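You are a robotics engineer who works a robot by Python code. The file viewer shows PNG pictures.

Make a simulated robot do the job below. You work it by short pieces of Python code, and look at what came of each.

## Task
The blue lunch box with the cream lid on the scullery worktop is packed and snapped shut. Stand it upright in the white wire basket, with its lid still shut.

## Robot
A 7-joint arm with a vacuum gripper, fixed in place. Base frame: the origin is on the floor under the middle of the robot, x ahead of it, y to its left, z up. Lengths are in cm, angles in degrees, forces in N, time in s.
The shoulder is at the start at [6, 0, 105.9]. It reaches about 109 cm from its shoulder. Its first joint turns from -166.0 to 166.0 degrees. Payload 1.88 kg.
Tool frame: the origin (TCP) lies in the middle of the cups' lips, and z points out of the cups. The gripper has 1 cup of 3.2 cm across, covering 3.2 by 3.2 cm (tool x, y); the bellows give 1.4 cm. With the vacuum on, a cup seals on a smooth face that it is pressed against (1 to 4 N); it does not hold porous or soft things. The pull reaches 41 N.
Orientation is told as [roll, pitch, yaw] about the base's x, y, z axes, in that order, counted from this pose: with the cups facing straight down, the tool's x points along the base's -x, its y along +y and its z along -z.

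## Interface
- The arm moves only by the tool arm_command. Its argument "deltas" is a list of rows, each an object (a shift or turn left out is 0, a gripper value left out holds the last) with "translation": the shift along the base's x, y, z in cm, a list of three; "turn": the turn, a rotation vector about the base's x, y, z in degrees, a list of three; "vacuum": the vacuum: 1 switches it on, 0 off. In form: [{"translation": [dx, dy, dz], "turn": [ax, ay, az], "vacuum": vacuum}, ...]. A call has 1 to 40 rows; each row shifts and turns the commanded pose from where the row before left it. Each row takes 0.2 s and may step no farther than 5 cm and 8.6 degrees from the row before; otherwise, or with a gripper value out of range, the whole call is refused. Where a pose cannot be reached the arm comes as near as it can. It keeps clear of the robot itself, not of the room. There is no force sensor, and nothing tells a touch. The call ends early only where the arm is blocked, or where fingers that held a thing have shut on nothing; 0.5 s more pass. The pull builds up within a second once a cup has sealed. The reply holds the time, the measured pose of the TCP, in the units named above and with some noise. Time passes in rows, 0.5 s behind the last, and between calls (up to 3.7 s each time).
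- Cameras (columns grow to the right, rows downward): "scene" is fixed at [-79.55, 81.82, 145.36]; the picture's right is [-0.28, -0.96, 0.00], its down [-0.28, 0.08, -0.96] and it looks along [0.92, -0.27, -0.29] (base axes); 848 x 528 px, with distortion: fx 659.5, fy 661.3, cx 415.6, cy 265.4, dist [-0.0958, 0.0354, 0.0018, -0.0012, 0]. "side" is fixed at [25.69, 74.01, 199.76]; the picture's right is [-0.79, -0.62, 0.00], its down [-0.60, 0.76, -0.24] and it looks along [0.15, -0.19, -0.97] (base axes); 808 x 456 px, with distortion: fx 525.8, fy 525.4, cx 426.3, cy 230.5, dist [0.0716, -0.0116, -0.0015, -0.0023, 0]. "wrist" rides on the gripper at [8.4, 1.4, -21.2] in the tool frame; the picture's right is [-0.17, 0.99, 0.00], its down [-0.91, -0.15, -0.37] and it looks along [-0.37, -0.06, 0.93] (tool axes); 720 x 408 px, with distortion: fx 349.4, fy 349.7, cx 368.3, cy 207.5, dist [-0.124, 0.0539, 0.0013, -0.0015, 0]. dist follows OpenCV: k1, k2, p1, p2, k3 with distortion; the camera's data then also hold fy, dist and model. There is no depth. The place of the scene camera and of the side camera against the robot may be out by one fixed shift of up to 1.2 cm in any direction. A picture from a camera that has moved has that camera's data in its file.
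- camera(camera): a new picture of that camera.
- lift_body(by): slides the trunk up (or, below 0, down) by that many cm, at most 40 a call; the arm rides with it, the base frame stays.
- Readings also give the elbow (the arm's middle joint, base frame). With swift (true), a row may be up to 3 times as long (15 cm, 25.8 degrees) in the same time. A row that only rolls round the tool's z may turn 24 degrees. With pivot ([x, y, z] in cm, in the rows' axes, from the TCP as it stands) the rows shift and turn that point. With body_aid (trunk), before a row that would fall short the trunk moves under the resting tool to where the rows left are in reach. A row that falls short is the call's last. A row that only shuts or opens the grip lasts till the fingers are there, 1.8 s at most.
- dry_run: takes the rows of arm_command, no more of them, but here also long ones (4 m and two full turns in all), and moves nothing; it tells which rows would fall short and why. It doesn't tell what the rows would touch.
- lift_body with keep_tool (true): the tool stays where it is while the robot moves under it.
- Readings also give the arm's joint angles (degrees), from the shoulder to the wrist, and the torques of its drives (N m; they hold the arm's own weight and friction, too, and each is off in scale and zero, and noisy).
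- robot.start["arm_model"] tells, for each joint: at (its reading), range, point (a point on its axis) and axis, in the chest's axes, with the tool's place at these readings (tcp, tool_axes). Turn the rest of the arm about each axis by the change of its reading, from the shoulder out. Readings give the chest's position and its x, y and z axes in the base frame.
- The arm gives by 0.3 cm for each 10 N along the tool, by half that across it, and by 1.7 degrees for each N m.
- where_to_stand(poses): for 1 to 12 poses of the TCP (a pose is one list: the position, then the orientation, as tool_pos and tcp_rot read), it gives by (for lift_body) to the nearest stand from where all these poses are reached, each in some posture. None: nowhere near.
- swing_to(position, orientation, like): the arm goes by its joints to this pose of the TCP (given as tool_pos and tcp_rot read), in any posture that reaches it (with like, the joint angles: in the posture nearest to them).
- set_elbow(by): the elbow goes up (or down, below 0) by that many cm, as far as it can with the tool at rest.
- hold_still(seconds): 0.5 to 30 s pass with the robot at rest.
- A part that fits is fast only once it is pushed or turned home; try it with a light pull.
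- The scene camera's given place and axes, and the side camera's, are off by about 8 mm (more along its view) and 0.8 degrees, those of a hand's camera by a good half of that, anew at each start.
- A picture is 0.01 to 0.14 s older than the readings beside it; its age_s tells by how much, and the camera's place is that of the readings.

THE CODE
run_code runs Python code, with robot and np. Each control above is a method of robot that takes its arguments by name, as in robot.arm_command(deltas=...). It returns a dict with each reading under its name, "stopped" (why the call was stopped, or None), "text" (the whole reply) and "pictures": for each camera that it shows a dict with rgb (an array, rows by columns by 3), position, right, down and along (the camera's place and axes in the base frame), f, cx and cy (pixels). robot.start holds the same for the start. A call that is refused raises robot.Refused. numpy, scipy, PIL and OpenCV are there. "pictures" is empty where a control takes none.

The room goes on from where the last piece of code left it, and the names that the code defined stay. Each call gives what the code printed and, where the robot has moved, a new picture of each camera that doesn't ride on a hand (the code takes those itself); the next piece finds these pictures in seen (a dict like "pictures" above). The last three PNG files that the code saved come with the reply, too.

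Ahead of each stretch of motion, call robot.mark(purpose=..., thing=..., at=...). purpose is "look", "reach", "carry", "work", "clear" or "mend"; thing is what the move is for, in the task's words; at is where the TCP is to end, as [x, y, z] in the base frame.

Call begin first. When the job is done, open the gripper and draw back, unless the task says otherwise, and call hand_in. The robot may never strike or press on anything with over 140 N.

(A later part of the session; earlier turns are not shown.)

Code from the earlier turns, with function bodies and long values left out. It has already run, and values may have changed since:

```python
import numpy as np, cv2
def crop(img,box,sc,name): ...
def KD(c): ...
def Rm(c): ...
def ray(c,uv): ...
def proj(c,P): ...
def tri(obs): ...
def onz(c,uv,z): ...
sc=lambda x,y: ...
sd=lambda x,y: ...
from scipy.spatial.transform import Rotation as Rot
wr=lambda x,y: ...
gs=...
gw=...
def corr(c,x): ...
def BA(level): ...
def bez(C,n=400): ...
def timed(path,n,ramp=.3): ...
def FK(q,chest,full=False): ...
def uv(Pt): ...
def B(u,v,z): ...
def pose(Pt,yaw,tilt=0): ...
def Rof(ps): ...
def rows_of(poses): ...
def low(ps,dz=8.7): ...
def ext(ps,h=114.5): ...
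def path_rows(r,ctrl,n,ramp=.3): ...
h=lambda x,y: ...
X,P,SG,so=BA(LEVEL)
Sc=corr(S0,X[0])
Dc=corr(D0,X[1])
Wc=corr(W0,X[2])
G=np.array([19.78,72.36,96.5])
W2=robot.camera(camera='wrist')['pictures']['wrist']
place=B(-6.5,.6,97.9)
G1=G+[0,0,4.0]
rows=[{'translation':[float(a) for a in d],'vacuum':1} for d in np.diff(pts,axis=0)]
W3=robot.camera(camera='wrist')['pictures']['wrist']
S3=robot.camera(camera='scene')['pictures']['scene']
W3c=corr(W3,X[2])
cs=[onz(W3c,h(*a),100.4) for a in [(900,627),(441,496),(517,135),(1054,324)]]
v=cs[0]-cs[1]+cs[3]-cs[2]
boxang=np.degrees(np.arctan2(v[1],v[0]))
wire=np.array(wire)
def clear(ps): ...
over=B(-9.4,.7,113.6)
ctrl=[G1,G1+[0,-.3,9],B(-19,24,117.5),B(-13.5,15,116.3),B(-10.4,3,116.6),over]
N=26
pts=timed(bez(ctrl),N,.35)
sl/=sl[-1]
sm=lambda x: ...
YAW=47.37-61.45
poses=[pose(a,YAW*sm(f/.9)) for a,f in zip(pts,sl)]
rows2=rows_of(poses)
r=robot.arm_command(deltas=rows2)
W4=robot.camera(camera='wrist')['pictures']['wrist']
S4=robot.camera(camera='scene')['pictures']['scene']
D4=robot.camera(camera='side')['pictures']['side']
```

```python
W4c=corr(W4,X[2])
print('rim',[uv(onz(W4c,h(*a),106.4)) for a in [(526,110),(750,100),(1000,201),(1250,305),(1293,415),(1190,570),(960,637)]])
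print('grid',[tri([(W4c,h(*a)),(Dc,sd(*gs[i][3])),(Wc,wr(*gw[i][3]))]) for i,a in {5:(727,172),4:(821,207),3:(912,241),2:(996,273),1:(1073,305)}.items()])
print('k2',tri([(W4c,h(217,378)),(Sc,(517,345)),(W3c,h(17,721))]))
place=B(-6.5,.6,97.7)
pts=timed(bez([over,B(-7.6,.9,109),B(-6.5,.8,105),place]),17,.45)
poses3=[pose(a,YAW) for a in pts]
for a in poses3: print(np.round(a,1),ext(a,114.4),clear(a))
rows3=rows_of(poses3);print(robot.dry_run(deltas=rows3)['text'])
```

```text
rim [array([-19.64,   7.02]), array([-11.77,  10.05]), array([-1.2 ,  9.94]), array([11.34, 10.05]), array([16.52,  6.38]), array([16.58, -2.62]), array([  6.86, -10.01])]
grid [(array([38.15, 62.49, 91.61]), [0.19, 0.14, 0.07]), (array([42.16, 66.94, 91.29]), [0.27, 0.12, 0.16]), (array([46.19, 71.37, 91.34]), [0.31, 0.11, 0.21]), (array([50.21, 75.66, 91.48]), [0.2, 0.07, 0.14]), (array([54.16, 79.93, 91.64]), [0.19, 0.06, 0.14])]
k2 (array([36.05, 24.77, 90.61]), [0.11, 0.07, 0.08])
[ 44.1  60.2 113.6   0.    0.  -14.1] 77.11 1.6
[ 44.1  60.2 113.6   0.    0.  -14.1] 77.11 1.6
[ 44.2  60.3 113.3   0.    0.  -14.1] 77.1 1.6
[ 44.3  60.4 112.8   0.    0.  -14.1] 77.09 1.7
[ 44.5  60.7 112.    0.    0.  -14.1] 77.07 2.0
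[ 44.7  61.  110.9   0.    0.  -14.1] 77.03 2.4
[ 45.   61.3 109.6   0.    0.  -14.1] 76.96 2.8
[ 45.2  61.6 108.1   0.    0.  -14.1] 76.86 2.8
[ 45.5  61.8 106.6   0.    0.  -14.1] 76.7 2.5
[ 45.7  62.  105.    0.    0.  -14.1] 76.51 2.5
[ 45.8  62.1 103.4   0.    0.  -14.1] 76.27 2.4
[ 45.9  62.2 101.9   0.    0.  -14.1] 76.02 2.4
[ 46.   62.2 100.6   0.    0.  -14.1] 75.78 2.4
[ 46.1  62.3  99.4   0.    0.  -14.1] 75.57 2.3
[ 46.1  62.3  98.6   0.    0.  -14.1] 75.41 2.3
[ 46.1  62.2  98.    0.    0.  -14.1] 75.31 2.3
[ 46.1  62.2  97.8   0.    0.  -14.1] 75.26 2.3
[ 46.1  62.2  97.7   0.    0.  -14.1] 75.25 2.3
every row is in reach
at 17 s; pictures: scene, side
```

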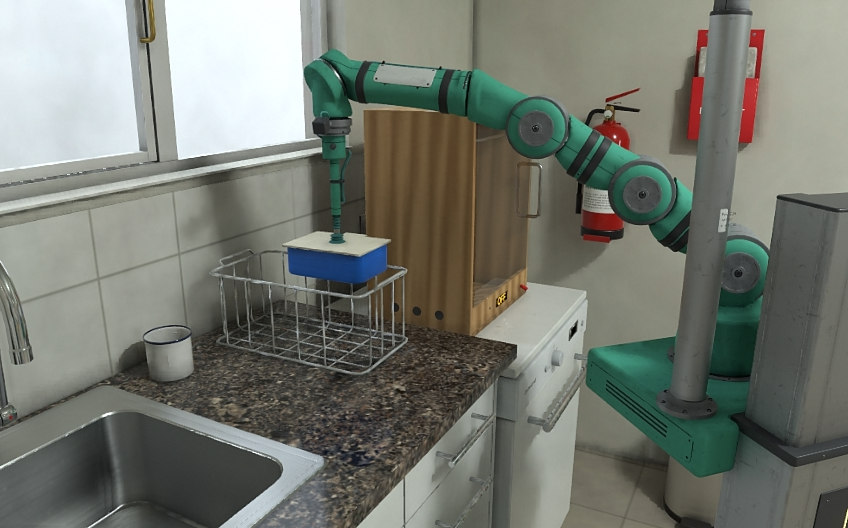

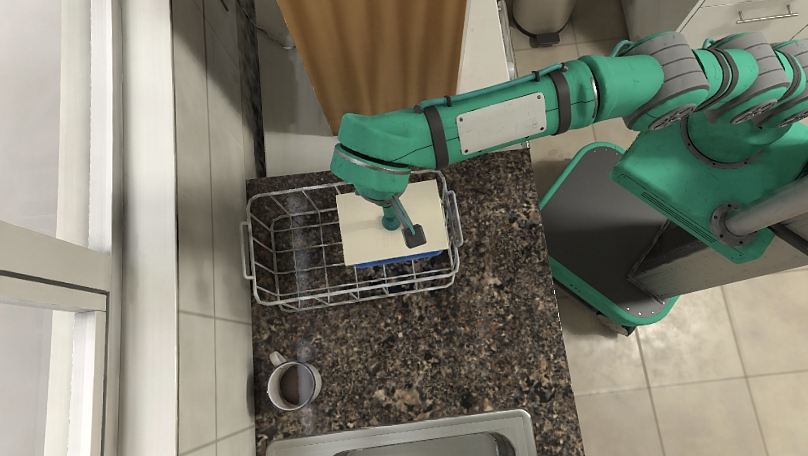

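```python
place=B(-6.5,.6,97.5)
pts=timed(bez([over,B(-7.6,.9,109),B(-6.5,.8,105),place]),17,.45)
rows3=rows_of([pose(a,YAW) for a in pts])
robot.mark(purpose='carry',thing='blue lunch box with the cream lid',at=[float(a) for a in place])
r=robot.arm_command(deltas=rows3);print(r['text']);r5=r
W5=robot.camera(camera='wrist')['pictures']['wrist'];S5=robot.camera(camera='scene')['pictures']['scene'];D5=robot.camera(camera='side')['pictures']['side']
print(W5['position'][2]-21.2,W4['position'][2]-21.2)
crop(W5['rgb'],(0,0,720,408),2,'w2.png');crop(S5['rgb'],(200,230,440,400),5,'a.png')
st=np.vstack([w['rgb'][60:130,280:420] for w in (W2,W4,W5)]);crop(st,(0,0,140,210),6,'b.png')
print(uv(np.array(r['tool_pos'])))
```

```text
t: 20.5
tool_pos: [46.22, 62.39, 97.71]
tcp_rot: [-0.1, -0.1, -14.4]
joint angles: [-57.2, 56.3, 5.5, 38.7, -28.7, 95.0, 42.9]
joint torques: [-0.82, 2.38, 6.62, 11.31, 0.39, 0.0, -0.19]
elbow: [25.32, 29.9, 131.35]
joints allow a turn about the tool's z of: [130.0, -210.0]
trunk travel left (down, up): [-58.9, 0.1]
chest position: [-0.14, -0.06, 114.73]
chest axes: [[1.0, 0.0, 0.0007], [0.0, 1.0, -0.0001], [-0.0007, 0.0001, 1.0]]
97.52 113.38000000000001
[-6.33  0.63]
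at 21 s; pictures: scene, side, w2.png, a.png, b.png
```

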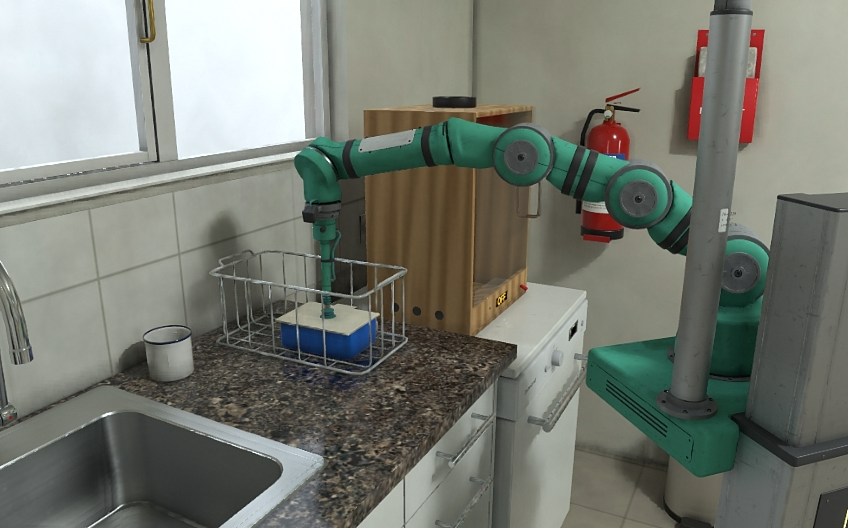

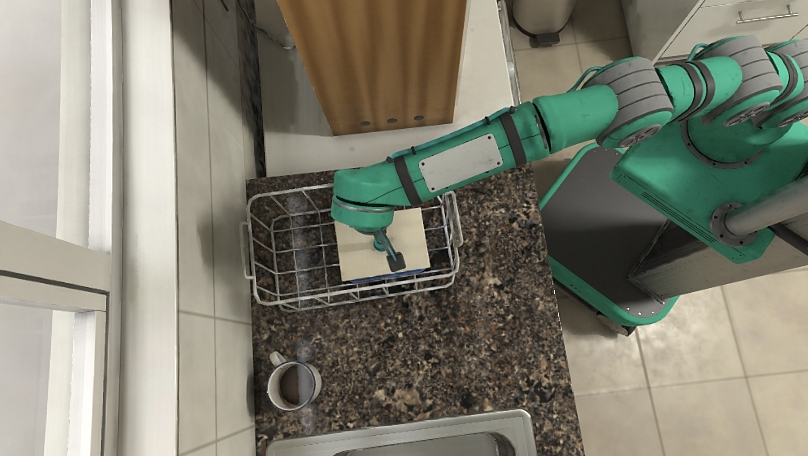

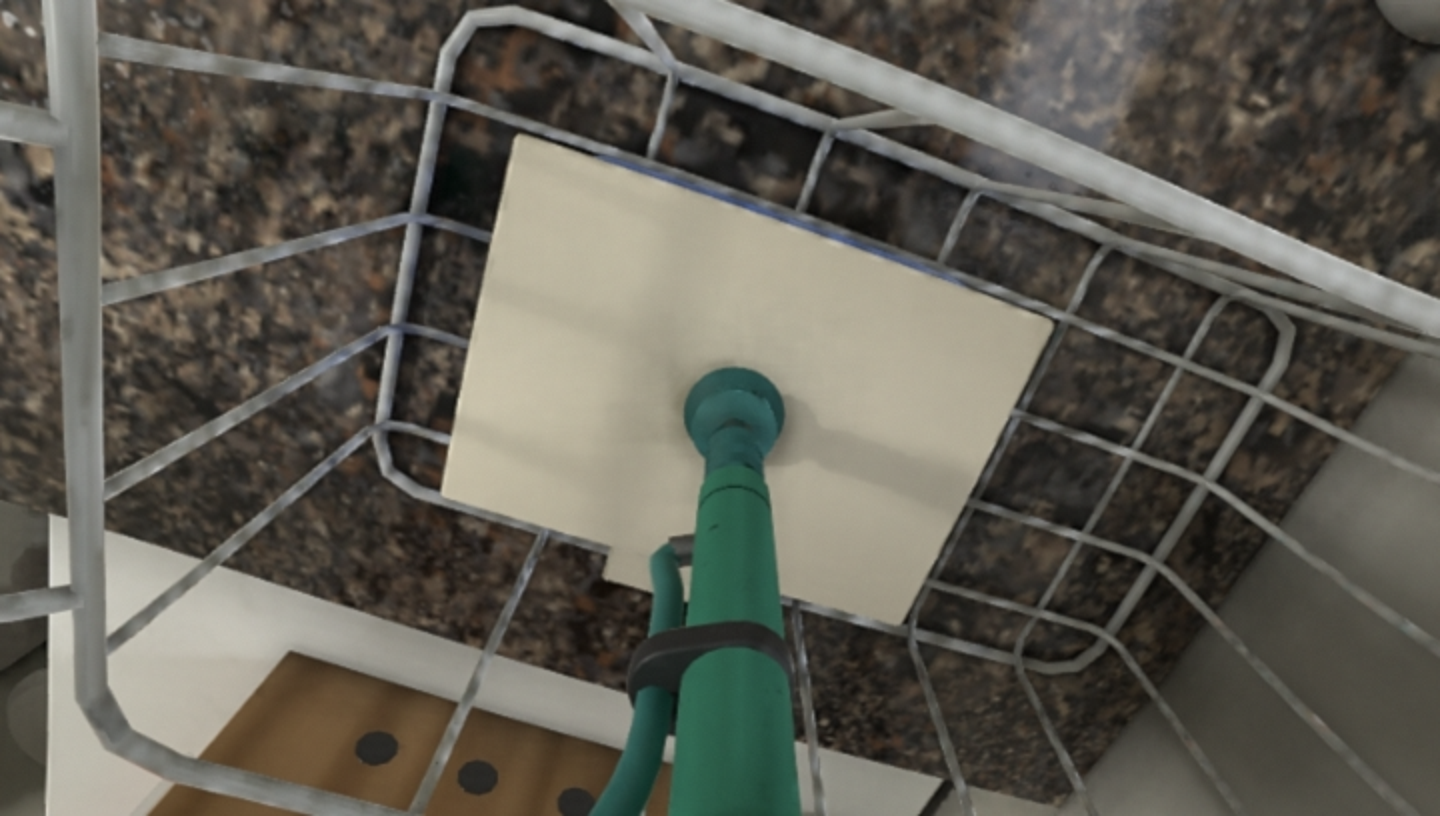

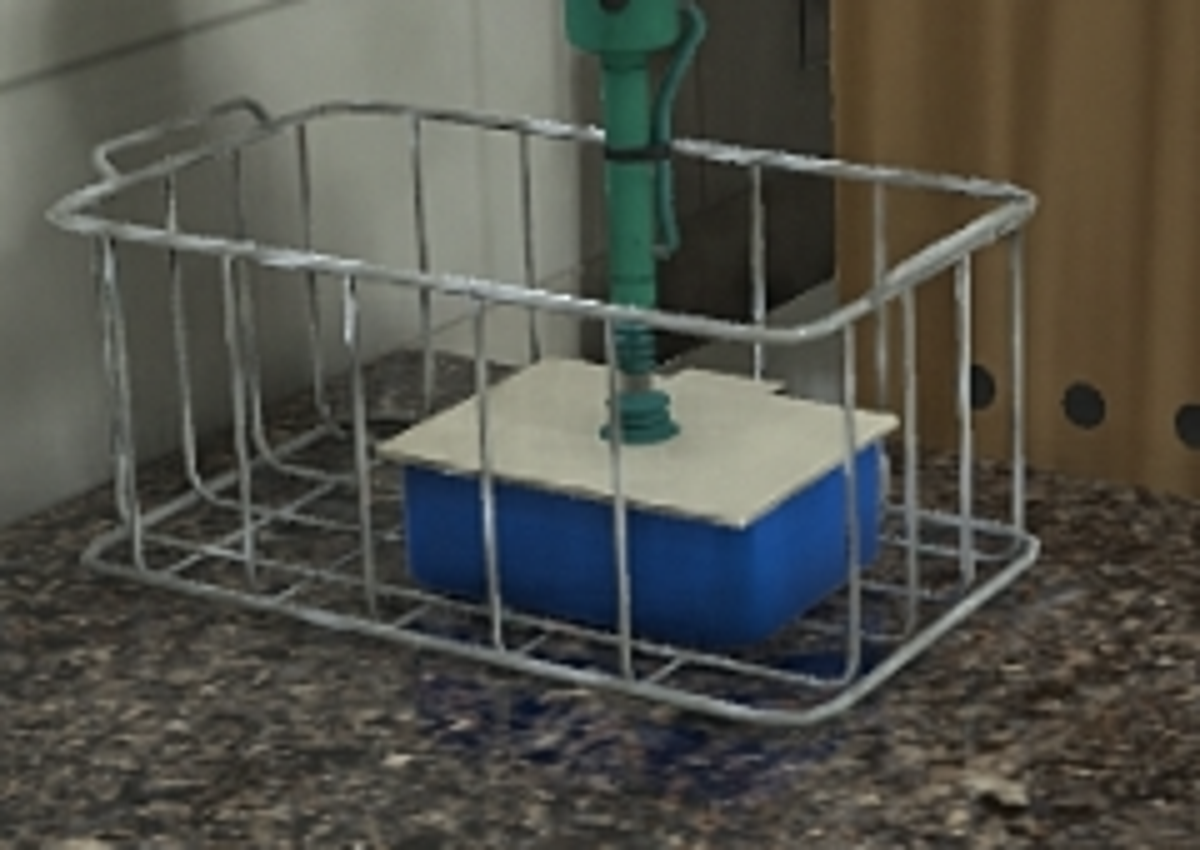

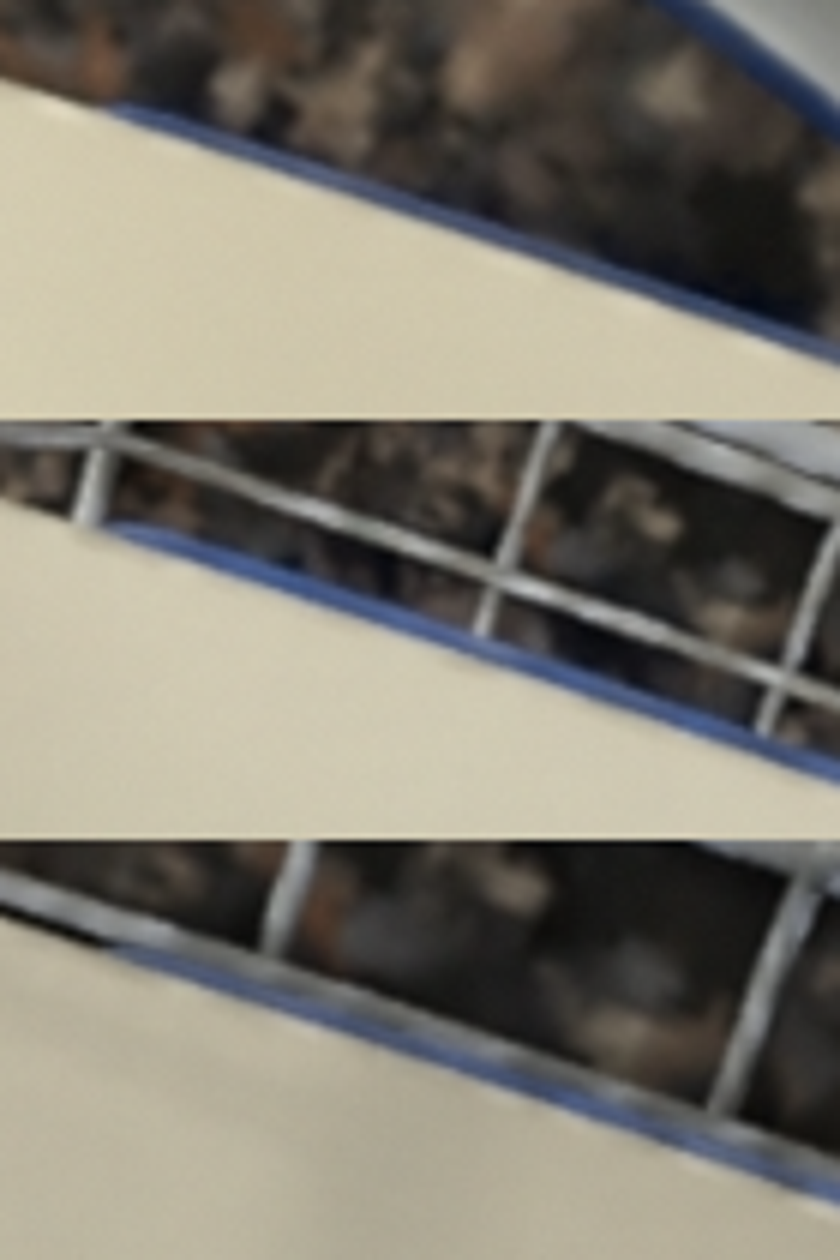

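```python
end=B(-16,.6,119)
robot.mark(purpose='clear',thing='blue lunch box with the cream lid',at=[float(a) for a in end])
pts=timed(bez([place,place+[0,0,8],B(-9,.6,113),end]),13,.45)
rows4=[{'vacuum':0},{'vacuum':0},{'vacuum':0}]+rows_of([pose(a,YAW) for a in pts])
print([ext(pose(a,YAW)) for a in pts])
d=robot.dry_run(deltas=rows4)['text'];print(d)
if 'every row' in d:
    r=robot.arm_command(deltas=rows4);print(r['text'])
    W6=robot.camera(camera='wrist')['pictures']['wrist'];S6=robot.camera(camera='scene')['pictures']['scene'];D6=robot.camera(camera='side')['pictures']['side']
    crop(W6['rgb'],(0,0,720,408),2,'w2.png');crop(S6['rgb'],(200,230,440,400),5,'a.png');crop(D6['rgb'],(230,150,550,450),4,'b.png')
```

```text
[75.19, 75.22, 75.36, 75.6, 75.89, 76.11, 76.16, 75.97, 75.54, 74.93, 74.32, 73.84, 73.58, 73.53]
every row is in reach
t: 25.1
tool_pos: [39.72, 55.39, 118.81]
tcp_rot: [0.0, -0.2, -13.9]
joint angles: [-58.7, 35.4, 1.3, 51.3, -36.8, 112.2, 35.8]
joint torques: [0.44, -18.0, -18.51, -11.73, 0.03, 0.12, -0.3]
elbow: [19.45, 22.74, 144.39]
joints allow a turn about the tool's z of: [140.0, -200.0]
trunk travel left (down, up): [-58.9, 0.1]
chest position: [-0.02, 0.02, 114.48]
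chest axes: [[1.0, 0.0, -0.0003], [0.0, 1.0, -0.0014], [0.0003, 0.0014, 1.0]]
at 25 s; pictures: scene, side, w2.png, a.png, b.png
```

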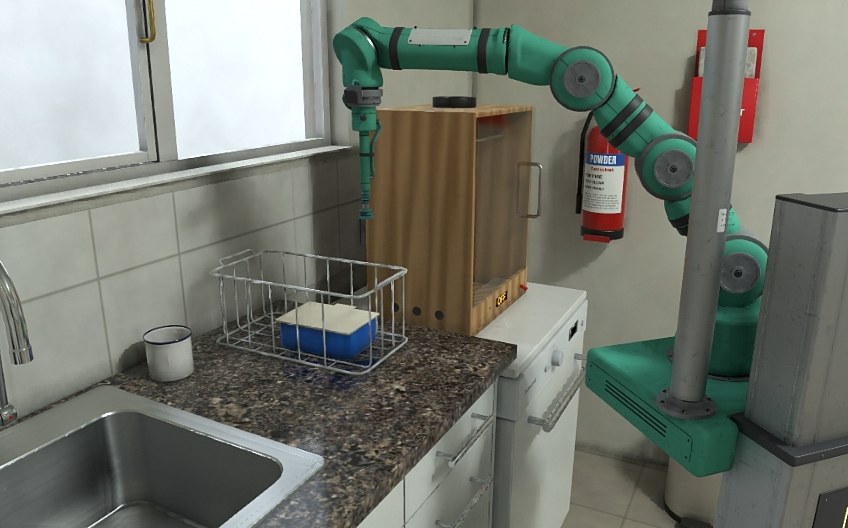

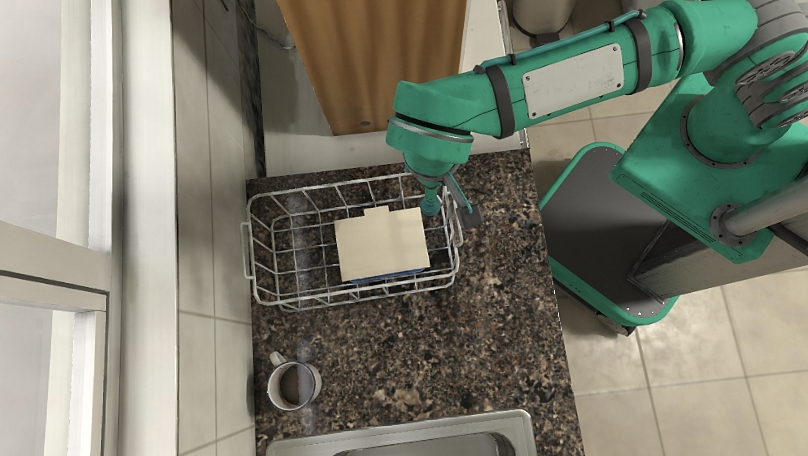

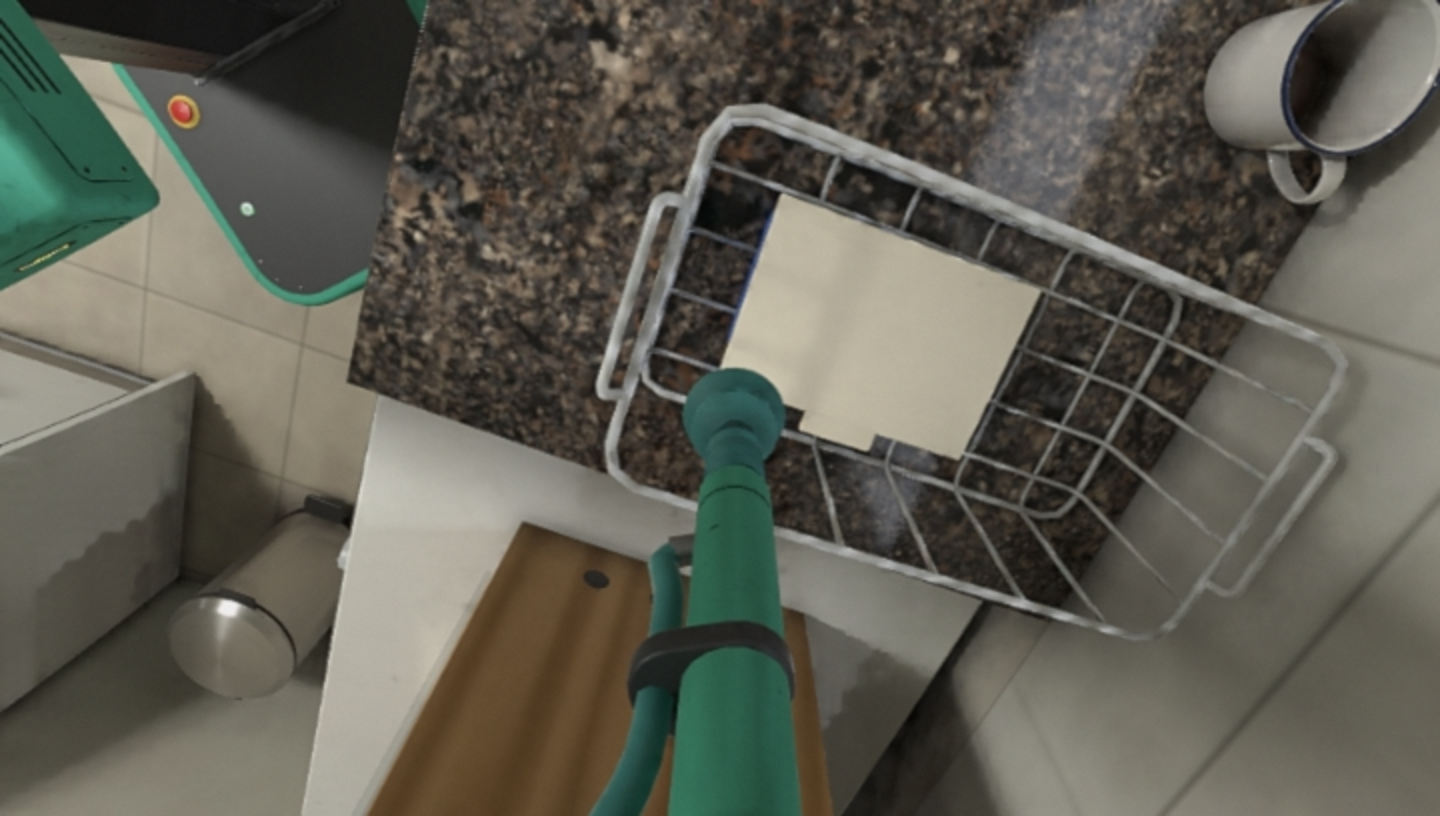

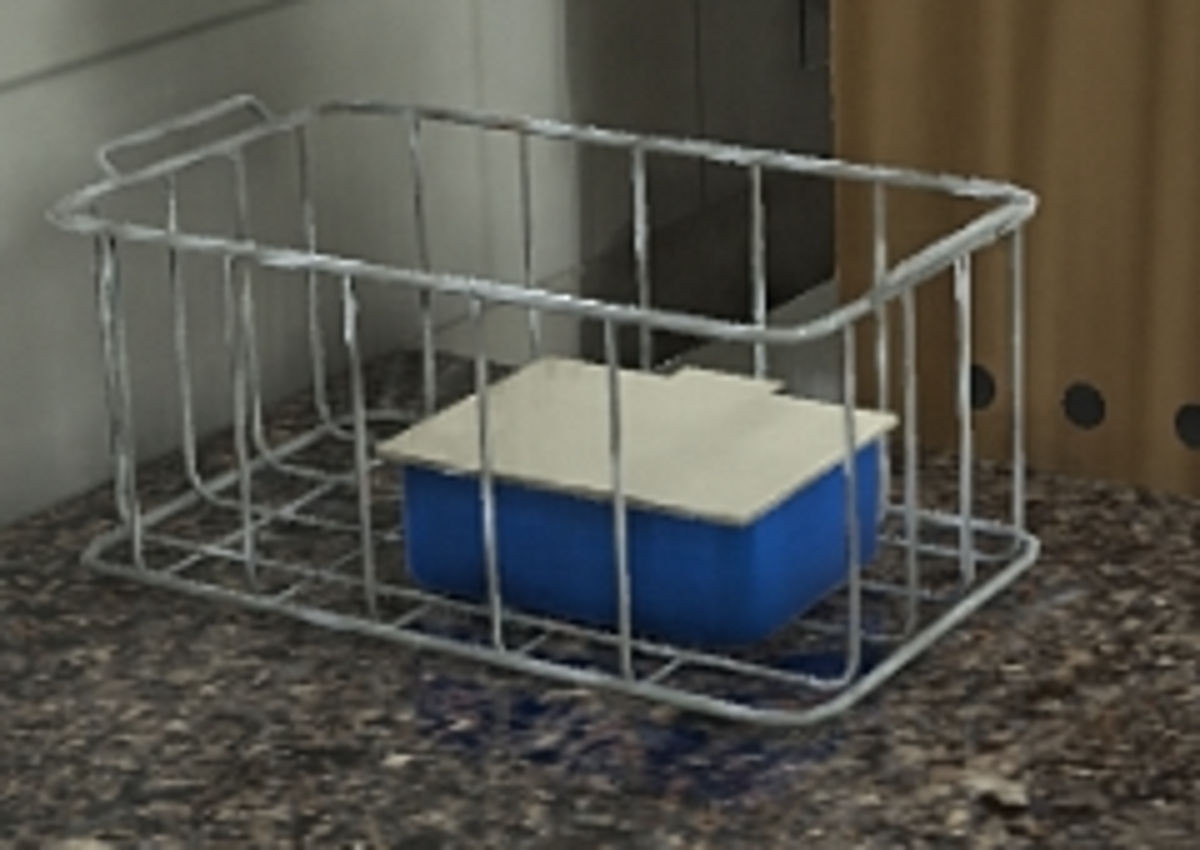

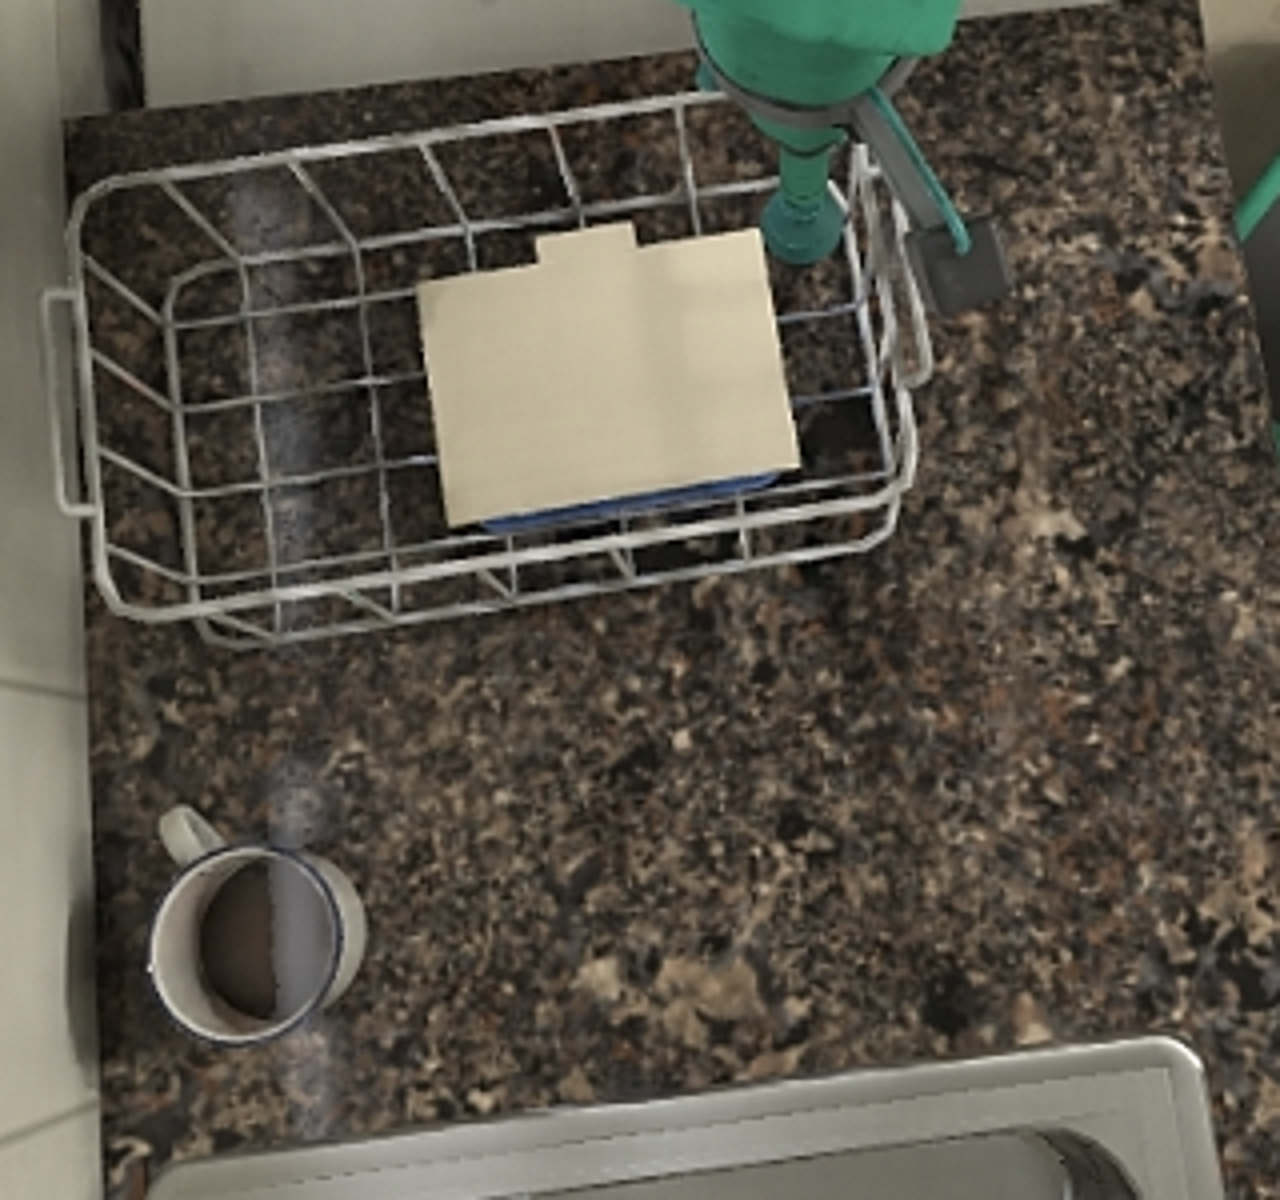

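```python
for n,(a,b) in {'A':((548,356),(417,284)),'B':((897,415),(759,228)),'C':((743,519),(799,467)),'D':((376,447),(448,526))}.items():
    q,e=tri([(Sc,sc(*a)),(Dc,sd(*b))]);print(n,q,uv(q),e)
```

```text
A [56.5  64.57 97.61] [ 2.24 -5.45] [0.02, 0.02]
B [44.95 51.83 97.64] [-14.95  -5.58] [0.02, 0.02]
C [35.88 60.11 97.61] [-15.01   6.7 ] [0.02, 0.02]
D [47.44 72.81 97.68] [2.16 6.8 ] [0.07, 0.07]
at 25 s; pictures: none, as the robot has not moved
```

Request:
hand_in()

```text
Handed in.
```

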